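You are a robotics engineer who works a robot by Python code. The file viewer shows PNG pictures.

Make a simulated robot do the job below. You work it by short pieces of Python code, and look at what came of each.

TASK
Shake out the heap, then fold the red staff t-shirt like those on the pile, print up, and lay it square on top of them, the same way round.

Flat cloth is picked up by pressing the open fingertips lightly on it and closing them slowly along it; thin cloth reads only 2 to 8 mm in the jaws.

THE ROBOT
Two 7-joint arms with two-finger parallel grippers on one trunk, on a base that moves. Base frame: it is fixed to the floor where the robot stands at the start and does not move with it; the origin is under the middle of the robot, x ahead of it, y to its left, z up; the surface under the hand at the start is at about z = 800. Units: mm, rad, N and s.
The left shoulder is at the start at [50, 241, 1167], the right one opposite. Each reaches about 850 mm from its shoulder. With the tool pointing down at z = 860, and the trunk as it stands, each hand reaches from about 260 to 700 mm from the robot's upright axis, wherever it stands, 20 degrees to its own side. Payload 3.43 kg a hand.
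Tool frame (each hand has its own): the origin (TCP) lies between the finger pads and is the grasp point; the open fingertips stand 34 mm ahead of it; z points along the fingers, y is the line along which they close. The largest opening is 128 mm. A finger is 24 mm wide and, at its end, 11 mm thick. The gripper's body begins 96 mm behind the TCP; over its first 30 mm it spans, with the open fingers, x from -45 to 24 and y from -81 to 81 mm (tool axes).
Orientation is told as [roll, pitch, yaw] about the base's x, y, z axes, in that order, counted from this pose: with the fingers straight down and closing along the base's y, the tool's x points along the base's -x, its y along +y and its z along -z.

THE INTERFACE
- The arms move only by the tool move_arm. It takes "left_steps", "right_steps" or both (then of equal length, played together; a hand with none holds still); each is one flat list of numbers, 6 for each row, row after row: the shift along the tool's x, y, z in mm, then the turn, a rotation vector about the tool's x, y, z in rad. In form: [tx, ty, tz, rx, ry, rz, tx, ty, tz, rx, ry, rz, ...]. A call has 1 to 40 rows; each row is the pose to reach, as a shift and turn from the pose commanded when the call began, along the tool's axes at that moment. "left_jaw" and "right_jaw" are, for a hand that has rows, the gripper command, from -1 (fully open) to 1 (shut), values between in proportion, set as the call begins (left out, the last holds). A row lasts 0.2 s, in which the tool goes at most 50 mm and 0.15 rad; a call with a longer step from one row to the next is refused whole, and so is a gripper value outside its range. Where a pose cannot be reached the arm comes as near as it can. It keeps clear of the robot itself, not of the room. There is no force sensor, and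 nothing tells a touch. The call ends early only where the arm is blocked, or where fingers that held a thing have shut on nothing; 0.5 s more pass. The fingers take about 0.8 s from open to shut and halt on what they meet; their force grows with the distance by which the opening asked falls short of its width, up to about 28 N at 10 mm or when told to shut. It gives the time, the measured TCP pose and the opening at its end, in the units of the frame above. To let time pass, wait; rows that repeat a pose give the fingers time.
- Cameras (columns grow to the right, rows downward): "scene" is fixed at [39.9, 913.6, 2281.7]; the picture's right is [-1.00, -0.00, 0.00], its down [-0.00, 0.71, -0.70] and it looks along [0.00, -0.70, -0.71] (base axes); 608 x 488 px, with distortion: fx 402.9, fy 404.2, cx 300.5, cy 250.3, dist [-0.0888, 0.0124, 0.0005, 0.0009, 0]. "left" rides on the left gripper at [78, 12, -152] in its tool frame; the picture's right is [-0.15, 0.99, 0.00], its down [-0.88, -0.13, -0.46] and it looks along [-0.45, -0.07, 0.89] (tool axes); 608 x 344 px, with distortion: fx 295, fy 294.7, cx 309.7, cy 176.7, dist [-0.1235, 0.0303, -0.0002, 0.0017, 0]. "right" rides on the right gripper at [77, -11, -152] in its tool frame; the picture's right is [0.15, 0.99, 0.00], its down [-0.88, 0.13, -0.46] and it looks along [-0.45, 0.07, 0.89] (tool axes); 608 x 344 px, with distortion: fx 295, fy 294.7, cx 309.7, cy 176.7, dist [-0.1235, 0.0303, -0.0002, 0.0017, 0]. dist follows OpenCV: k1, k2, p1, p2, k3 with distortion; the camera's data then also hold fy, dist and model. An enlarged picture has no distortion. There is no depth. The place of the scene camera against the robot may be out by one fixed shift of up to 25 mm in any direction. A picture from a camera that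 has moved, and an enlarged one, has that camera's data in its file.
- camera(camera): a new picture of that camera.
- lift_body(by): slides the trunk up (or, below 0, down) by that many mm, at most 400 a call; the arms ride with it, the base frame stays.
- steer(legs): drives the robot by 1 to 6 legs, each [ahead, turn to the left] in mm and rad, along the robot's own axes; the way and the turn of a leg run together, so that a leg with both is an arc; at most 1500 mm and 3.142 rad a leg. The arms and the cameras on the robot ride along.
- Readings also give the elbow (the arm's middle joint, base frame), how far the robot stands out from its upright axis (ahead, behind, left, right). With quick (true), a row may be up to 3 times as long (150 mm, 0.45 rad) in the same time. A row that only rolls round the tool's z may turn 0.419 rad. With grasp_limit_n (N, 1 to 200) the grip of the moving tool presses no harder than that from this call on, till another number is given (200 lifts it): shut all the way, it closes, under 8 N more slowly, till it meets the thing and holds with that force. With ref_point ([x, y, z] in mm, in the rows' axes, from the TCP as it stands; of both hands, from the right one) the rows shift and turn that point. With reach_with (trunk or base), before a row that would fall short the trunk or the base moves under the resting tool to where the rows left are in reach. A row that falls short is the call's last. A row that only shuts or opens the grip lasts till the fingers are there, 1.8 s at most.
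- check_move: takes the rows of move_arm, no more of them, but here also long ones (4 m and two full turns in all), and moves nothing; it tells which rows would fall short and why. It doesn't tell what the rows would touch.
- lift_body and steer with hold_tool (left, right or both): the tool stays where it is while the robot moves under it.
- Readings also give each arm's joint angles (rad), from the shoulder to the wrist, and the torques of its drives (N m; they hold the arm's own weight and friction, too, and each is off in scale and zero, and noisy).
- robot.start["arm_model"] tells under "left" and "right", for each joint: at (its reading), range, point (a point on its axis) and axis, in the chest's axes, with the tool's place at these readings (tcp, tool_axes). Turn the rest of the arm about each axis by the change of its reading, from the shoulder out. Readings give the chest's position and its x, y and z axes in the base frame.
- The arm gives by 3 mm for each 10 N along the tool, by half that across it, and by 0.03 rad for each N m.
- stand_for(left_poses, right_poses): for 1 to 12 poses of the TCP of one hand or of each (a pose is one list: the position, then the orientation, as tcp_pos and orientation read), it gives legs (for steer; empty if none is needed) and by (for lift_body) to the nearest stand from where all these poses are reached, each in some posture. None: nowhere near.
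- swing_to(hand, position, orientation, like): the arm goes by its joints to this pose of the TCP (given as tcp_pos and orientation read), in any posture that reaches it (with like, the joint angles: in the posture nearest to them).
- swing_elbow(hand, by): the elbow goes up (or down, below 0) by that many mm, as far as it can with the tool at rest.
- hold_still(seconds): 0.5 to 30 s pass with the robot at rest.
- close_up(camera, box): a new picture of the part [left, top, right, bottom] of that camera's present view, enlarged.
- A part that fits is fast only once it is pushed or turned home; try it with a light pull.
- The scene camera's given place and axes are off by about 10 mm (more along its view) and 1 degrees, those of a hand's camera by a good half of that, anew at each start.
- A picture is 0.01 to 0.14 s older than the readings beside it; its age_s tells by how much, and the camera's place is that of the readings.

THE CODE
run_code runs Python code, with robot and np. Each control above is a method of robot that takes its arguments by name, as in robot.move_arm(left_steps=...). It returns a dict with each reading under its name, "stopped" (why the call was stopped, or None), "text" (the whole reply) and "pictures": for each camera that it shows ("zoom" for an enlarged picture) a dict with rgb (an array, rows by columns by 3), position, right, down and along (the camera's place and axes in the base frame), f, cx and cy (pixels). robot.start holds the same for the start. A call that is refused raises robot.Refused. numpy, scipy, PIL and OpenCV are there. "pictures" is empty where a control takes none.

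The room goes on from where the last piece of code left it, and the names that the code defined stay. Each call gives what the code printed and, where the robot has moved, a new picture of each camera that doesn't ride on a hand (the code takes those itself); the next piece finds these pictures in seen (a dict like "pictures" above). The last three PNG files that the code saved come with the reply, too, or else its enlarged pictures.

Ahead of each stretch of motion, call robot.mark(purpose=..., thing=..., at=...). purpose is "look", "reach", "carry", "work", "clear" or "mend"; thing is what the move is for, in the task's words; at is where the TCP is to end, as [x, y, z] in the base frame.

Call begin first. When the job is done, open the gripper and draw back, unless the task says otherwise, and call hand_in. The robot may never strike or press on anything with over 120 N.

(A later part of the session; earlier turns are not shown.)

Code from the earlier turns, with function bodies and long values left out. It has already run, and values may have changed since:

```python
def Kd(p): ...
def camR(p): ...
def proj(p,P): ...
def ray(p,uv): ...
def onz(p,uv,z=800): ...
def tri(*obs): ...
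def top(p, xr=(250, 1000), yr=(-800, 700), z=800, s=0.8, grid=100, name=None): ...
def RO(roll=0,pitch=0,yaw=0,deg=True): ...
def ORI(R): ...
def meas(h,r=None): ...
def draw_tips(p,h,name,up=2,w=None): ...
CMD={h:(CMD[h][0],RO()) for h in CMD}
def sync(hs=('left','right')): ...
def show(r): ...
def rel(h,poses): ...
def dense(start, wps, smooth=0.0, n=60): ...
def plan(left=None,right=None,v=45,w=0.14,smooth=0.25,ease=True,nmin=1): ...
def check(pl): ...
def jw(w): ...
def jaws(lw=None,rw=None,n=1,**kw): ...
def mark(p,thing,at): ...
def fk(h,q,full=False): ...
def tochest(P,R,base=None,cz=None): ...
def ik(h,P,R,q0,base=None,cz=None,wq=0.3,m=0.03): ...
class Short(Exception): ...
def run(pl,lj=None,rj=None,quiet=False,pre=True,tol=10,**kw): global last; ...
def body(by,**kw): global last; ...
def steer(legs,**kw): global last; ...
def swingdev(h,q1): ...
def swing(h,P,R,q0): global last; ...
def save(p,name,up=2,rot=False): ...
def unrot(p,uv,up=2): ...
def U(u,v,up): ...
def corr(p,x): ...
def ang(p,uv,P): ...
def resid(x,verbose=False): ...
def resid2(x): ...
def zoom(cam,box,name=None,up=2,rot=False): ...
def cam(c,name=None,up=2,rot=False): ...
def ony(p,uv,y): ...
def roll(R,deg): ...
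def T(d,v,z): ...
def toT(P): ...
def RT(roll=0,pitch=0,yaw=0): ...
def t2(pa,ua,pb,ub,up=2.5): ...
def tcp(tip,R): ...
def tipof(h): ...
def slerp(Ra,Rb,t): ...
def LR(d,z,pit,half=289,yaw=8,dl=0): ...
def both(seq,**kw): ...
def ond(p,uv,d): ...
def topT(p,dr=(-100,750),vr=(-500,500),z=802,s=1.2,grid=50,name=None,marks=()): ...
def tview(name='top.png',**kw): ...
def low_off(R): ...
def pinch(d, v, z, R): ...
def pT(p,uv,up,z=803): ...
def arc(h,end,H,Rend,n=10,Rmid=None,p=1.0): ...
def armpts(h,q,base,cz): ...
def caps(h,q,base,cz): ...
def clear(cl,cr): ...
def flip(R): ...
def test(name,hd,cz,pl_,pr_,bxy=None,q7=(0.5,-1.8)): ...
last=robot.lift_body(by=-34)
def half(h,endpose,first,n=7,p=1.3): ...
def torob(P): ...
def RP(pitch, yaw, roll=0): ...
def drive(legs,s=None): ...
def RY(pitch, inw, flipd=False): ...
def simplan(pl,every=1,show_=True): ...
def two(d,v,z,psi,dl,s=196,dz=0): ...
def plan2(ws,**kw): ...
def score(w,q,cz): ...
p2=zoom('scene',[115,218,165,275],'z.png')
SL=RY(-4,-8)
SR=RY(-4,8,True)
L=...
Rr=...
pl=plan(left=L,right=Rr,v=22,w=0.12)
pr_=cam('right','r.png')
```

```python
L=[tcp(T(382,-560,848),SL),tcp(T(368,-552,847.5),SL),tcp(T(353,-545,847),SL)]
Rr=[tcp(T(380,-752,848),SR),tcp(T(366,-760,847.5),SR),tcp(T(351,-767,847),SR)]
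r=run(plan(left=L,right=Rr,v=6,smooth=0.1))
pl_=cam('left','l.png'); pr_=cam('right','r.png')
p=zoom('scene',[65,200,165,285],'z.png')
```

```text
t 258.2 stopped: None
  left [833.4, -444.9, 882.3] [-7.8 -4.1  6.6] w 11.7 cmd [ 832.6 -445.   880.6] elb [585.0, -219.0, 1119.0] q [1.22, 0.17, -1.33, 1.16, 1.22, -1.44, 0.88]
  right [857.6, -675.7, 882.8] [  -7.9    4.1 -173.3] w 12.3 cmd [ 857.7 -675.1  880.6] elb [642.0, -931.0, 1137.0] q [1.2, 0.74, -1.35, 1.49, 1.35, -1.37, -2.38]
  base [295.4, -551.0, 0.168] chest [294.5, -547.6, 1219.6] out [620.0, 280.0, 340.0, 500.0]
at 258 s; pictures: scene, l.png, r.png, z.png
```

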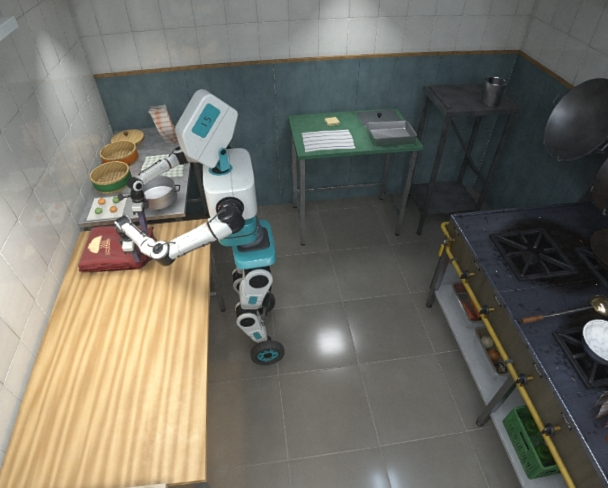

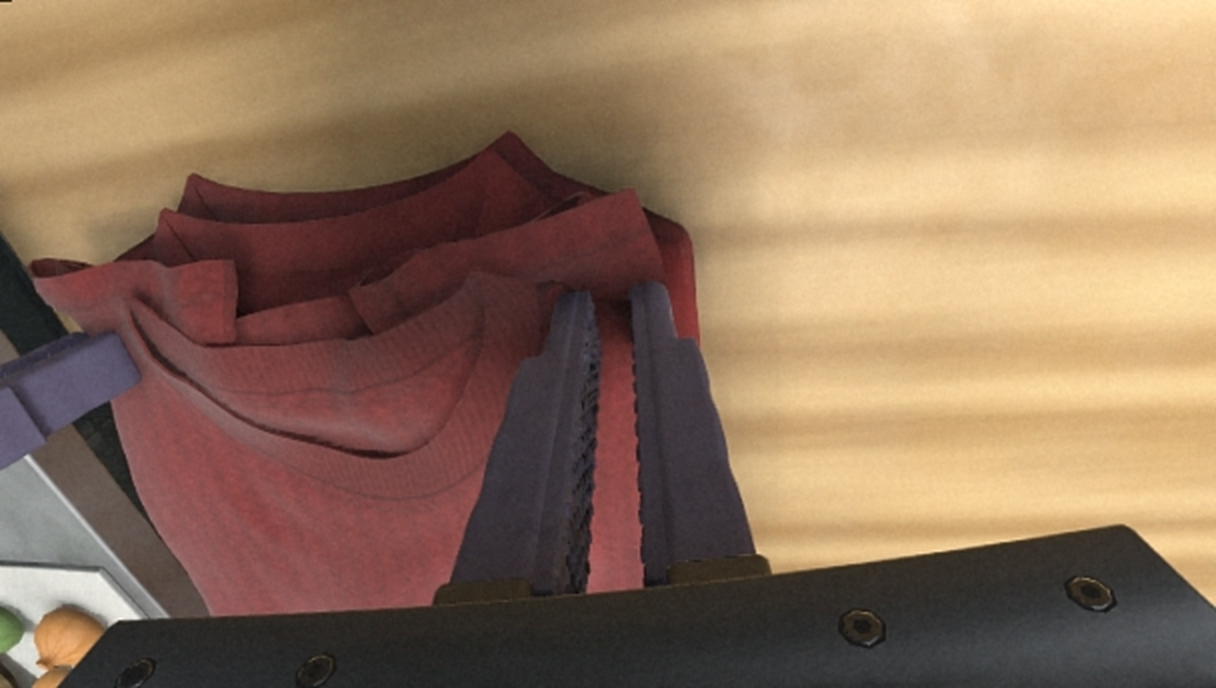

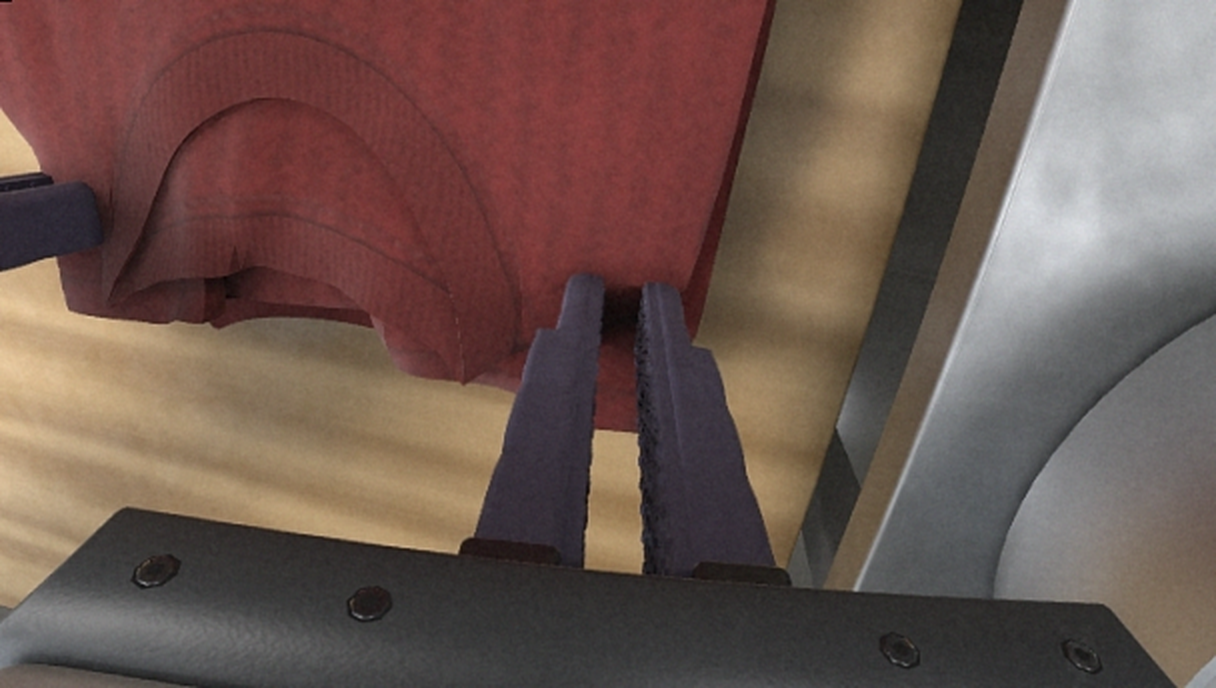

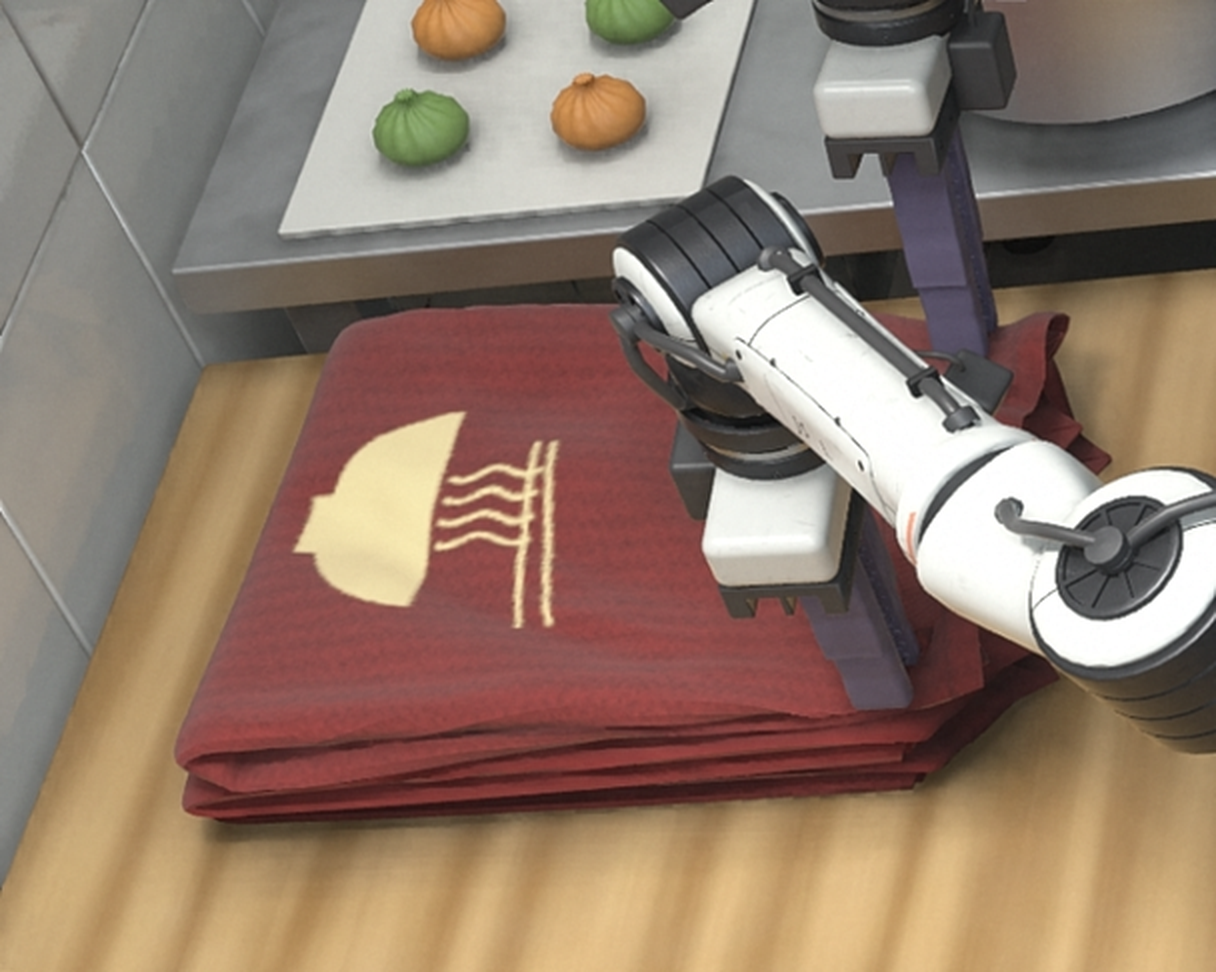

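```python
for nm,a,b in [('R collar tip',(131,296),(464,385)),('L collar tip',(473,271),(108,303)),('L hem corner',(634,189),(68,312)),('neck front',(375,457),(275,98))]:
    X,e=tri((pl_,U(*a,2)),(pr_,U(*b,2)));print(nm,np.round(toT(X)),e)
X,e=tri((pl_,U(32,262,2)),(p,U(1065,315,2)));print('R hem corner',np.round(toT(X)),e)
topT(pl_,dr=(250,520),vr=(-860,-440),z=848,s=2.4,name='t.png')
topT(pr_,dr=(250,520),vr=(-860,-440),z=848,s=2.4,name='t2.png')
topT(p,dr=(250,720),vr=(-860,-440),z=858,s=2.2,name='t3.png')
```

```text
R collar tip [ 320. -717.  861.] [0.5, 0.5]
L collar tip [ 326. -579.  867.] [1.5, 1.5]
L hem corner [ 310. -533.  851.] [0.8, 0.8]
neck front [ 403. -649.  856.] [1.4, 1.4]
R hem corner [ 304. -777.  845.] [2.2, 2.2]
at 258 s; pictures: t.png, t2.png, t3.png
```

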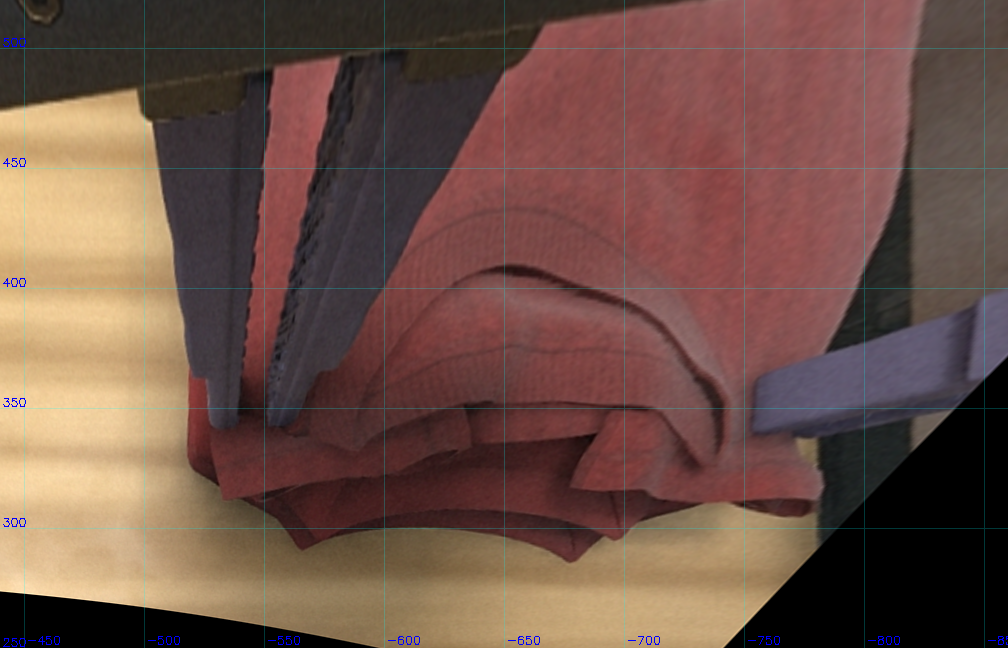

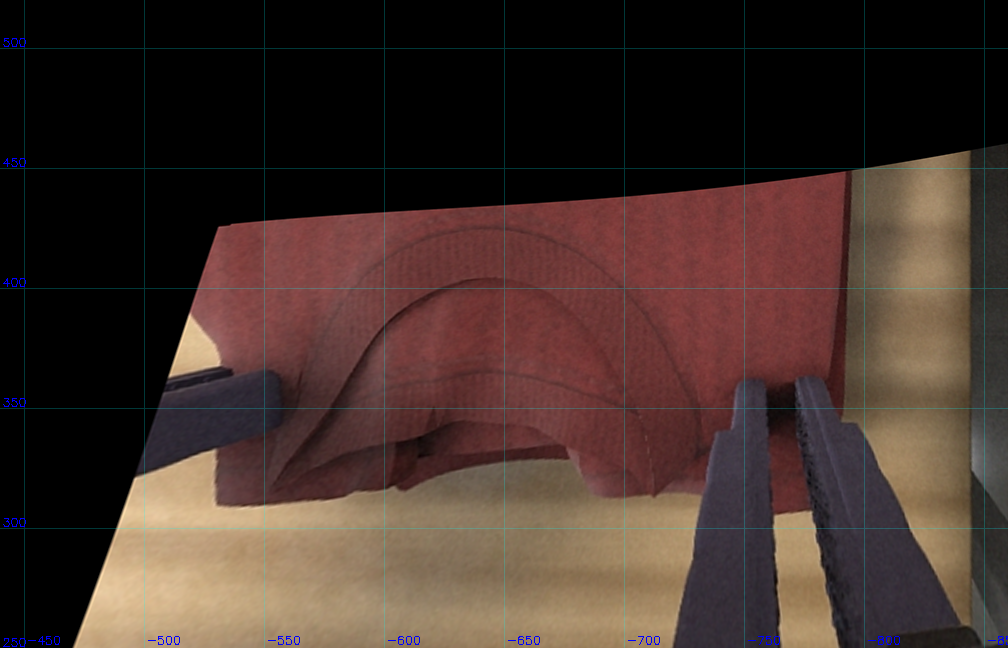

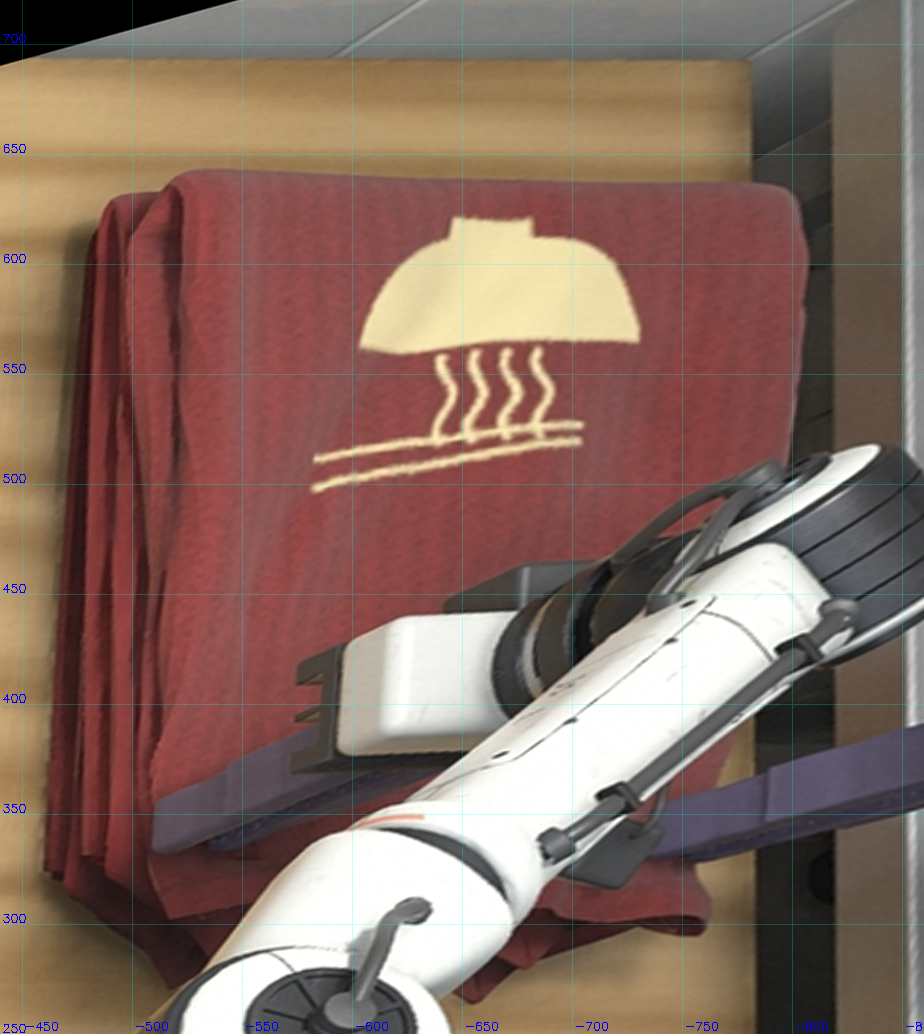

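```python
EL=RY(-25,-8);ER=RY(-25,8,True)
L=[tcp(T(353,-545,875),SL),tcp(T(335,-535,930),SL),tcp(T(270,-500,1000),slerp(SL,EL,.6)),tcp(T(215,-470,1030),EL)]
Rr=[tcp(T(351,-767,875),SR),tcp(T(333,-765,930),SR),tcp(T(270,-755,1000),slerp(SR,ER,.6)),tcp(T(215,-745,1030),ER)]
mark('clear','folded red staff t-shirt',L[-1][0])
pl=plan(left=L,right=Rr,v=30)
r=run({h:pl[h][:2] for h in pl},quiet=True) if False else None
r=run(pl,lj=jw(70),rj=jw(70))
pl_=cam('left'); pr_=cam('right','r.png')
p=zoom('scene',[65,200,165,285],'z.png')
topT(p,dr=(250,720),vr=(-860,-440),z=858,s=2.2,name='t.png')
```

```text
t 260.8 stopped: None
  left [674.8, -388.0, 1061.6] [ -8.  -25.3   6.8] w 69.9 cmd [ 675.  -388.1 1060.5] elb [524.0, -87.0, 1175.0] q [1.38, 0.65, -1.15, 2.31, 1.21, -1.74, 1.45]
  right [708.4, -670.9, 1063.1] [  -7.7   25.1 -173.3] w 70.2 cmd [ 708.3 -670.6 1060.5] elb [594.0, -1006.0, 1208.0] q [1.48, 1.06, -1.21, 2.45, 1.35, -1.58, -1.77]
  base [295.5, -551.0, 0.168] chest [294.7, -547.6, 1216.8] out [430.0, 280.0, 480.0, 570.0]
at 261 s; pictures: scene, r.png, z.png, t.png
```

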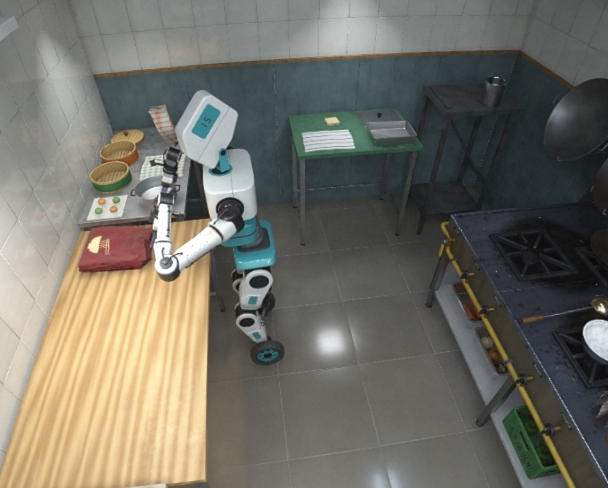

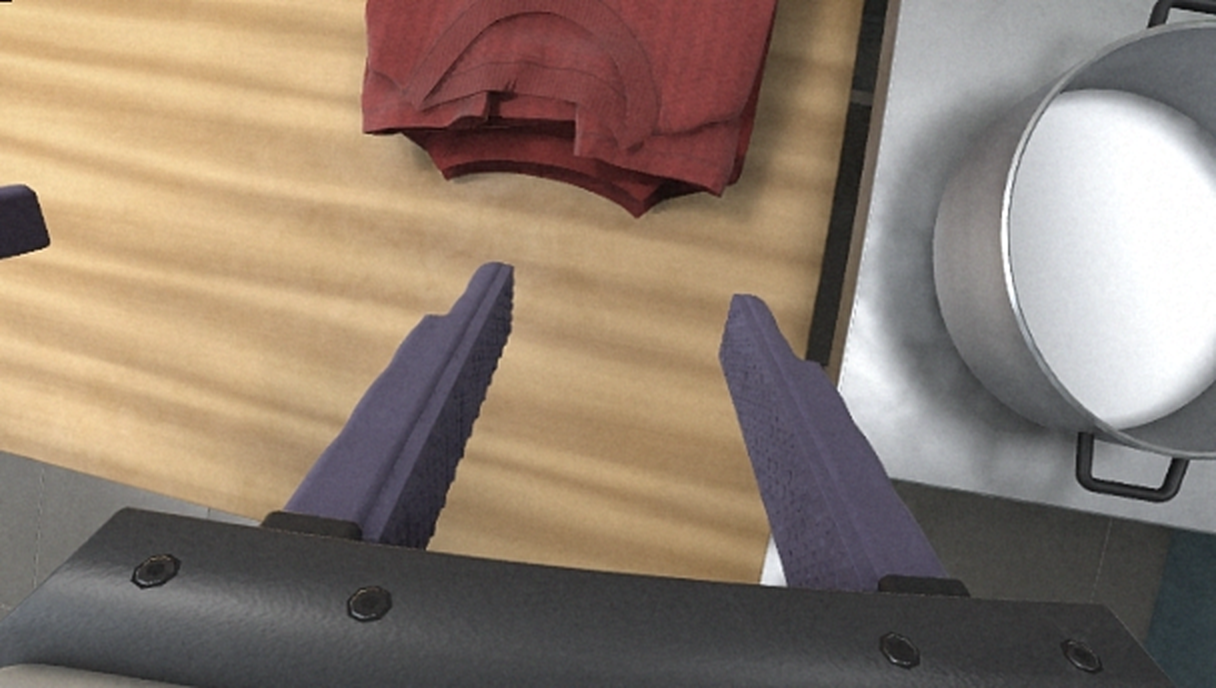

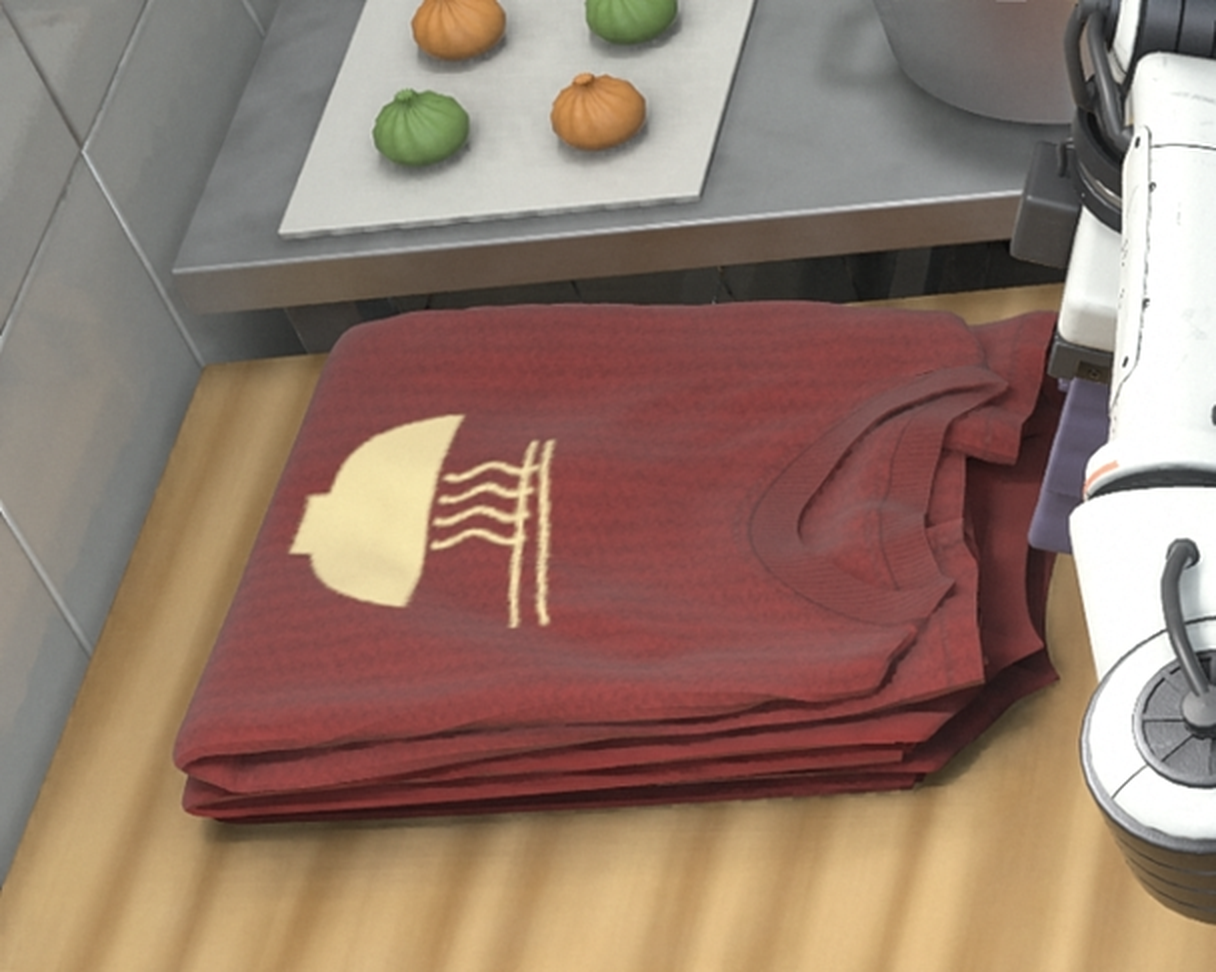

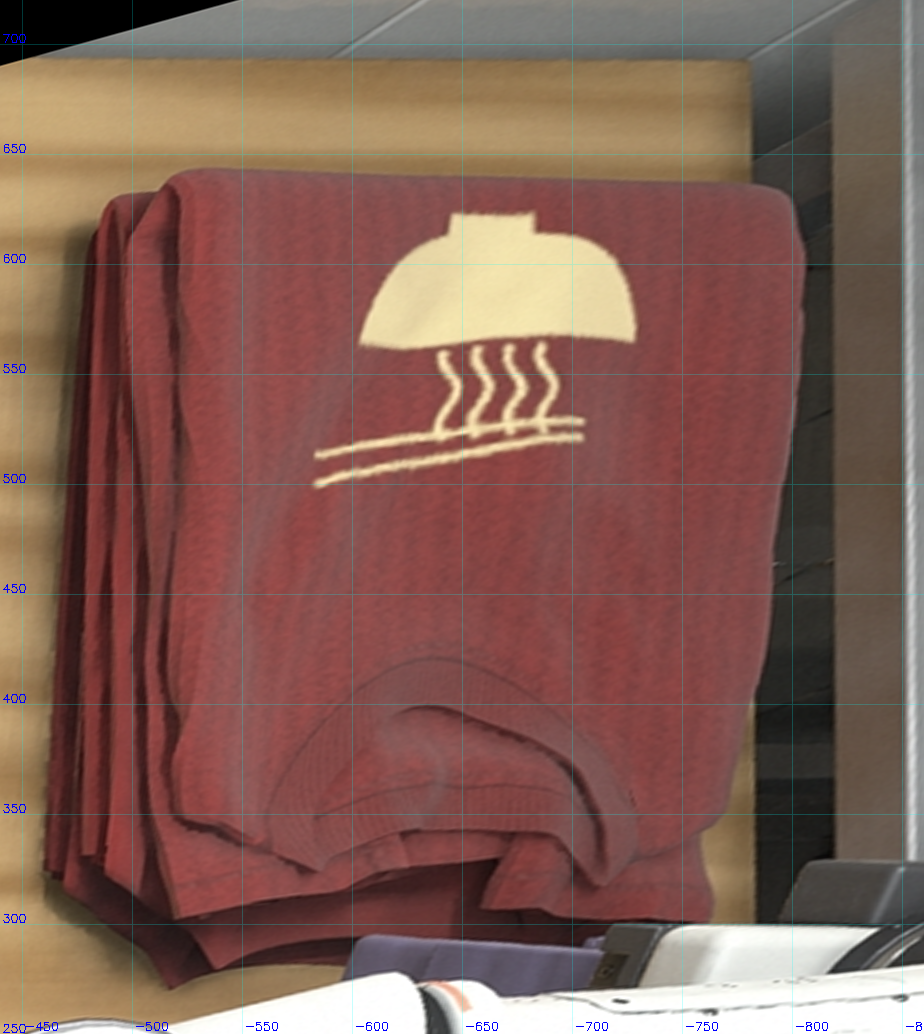

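```python
from PIL import Image
pl_=cam('left','l.png')
now=robot.camera(camera='scene')['pictures']['scene']['rgb']
st=robot.start['pictures']['scene']['rgb'] if 'pictures' in robot.start else robot.start['scene']['rgb']
Image.fromarray(np.hstack([np.asarray(st),np.asarray(now)]).astype('uint8')).save('cmp.png')
topT(pr_,dr=(250,520),vr=(-860,-440),z=850,s=2.4,name='t2.png')
for nm,a,b in [('L hem corner',(983,683),(363,132)),('R collar tip',(1008,385),(626,153)),('L collar tip',(955,583),(418,112)),('R shoulder',(965,322),(737,115))]:
    X,e=tri((p,U(*a,2)),(pr_,U(*b,2)));print(nm,np.round(toT(X)),e)
```

```text
L hem corner [ 311. -532.  846.] [3.1, 3.1]
R collar tip [ 320. -716.  856.] [1.7, 1.7]
L collar tip [ 324. -579.  864.] [2.8, 2.8]
R shoulder [ 356. -781.  843.] [5.9, 5.9]
at 261 s; pictures: l.png, cmp.png, t2.png
```

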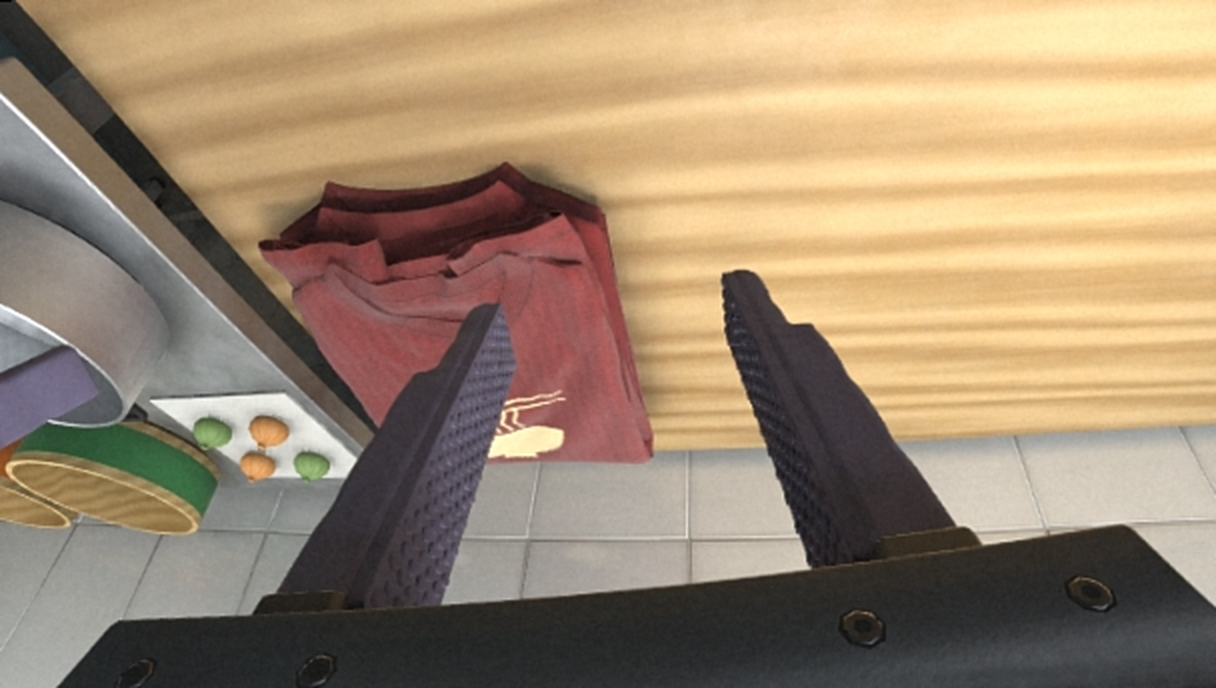

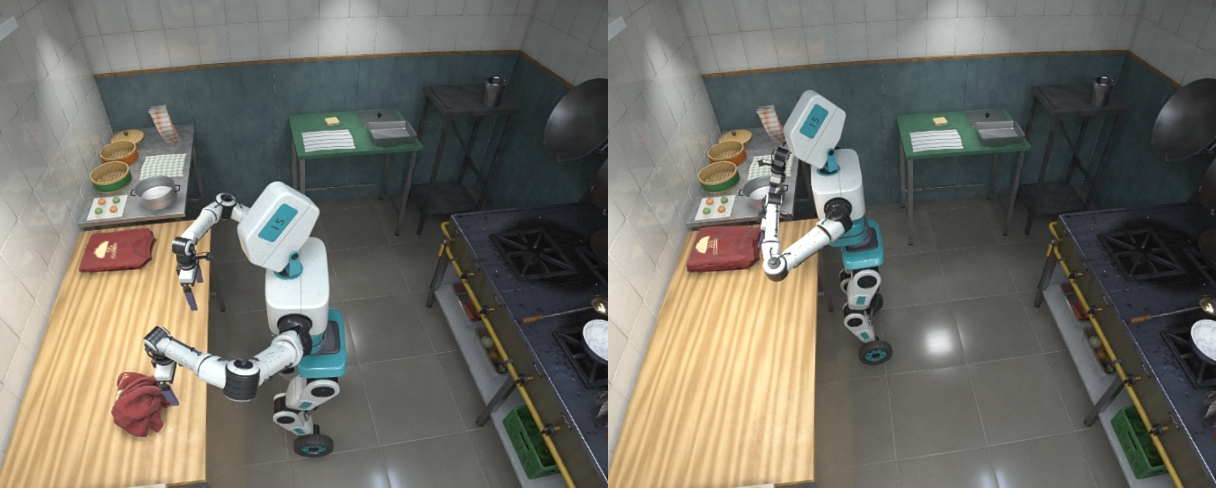

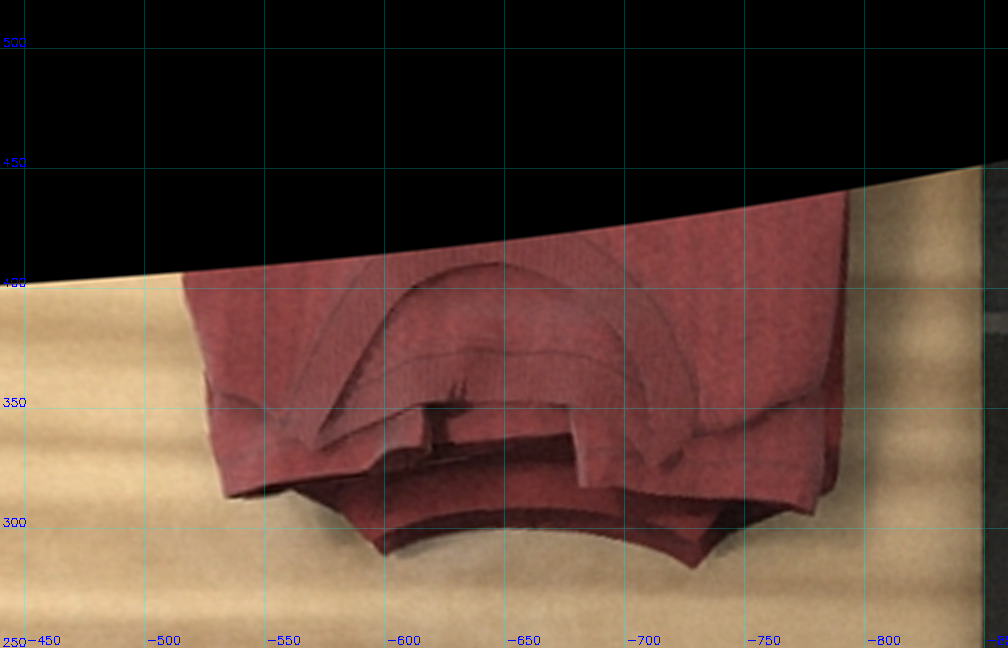

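Request:
hand_in()

```text
Handed in.
```

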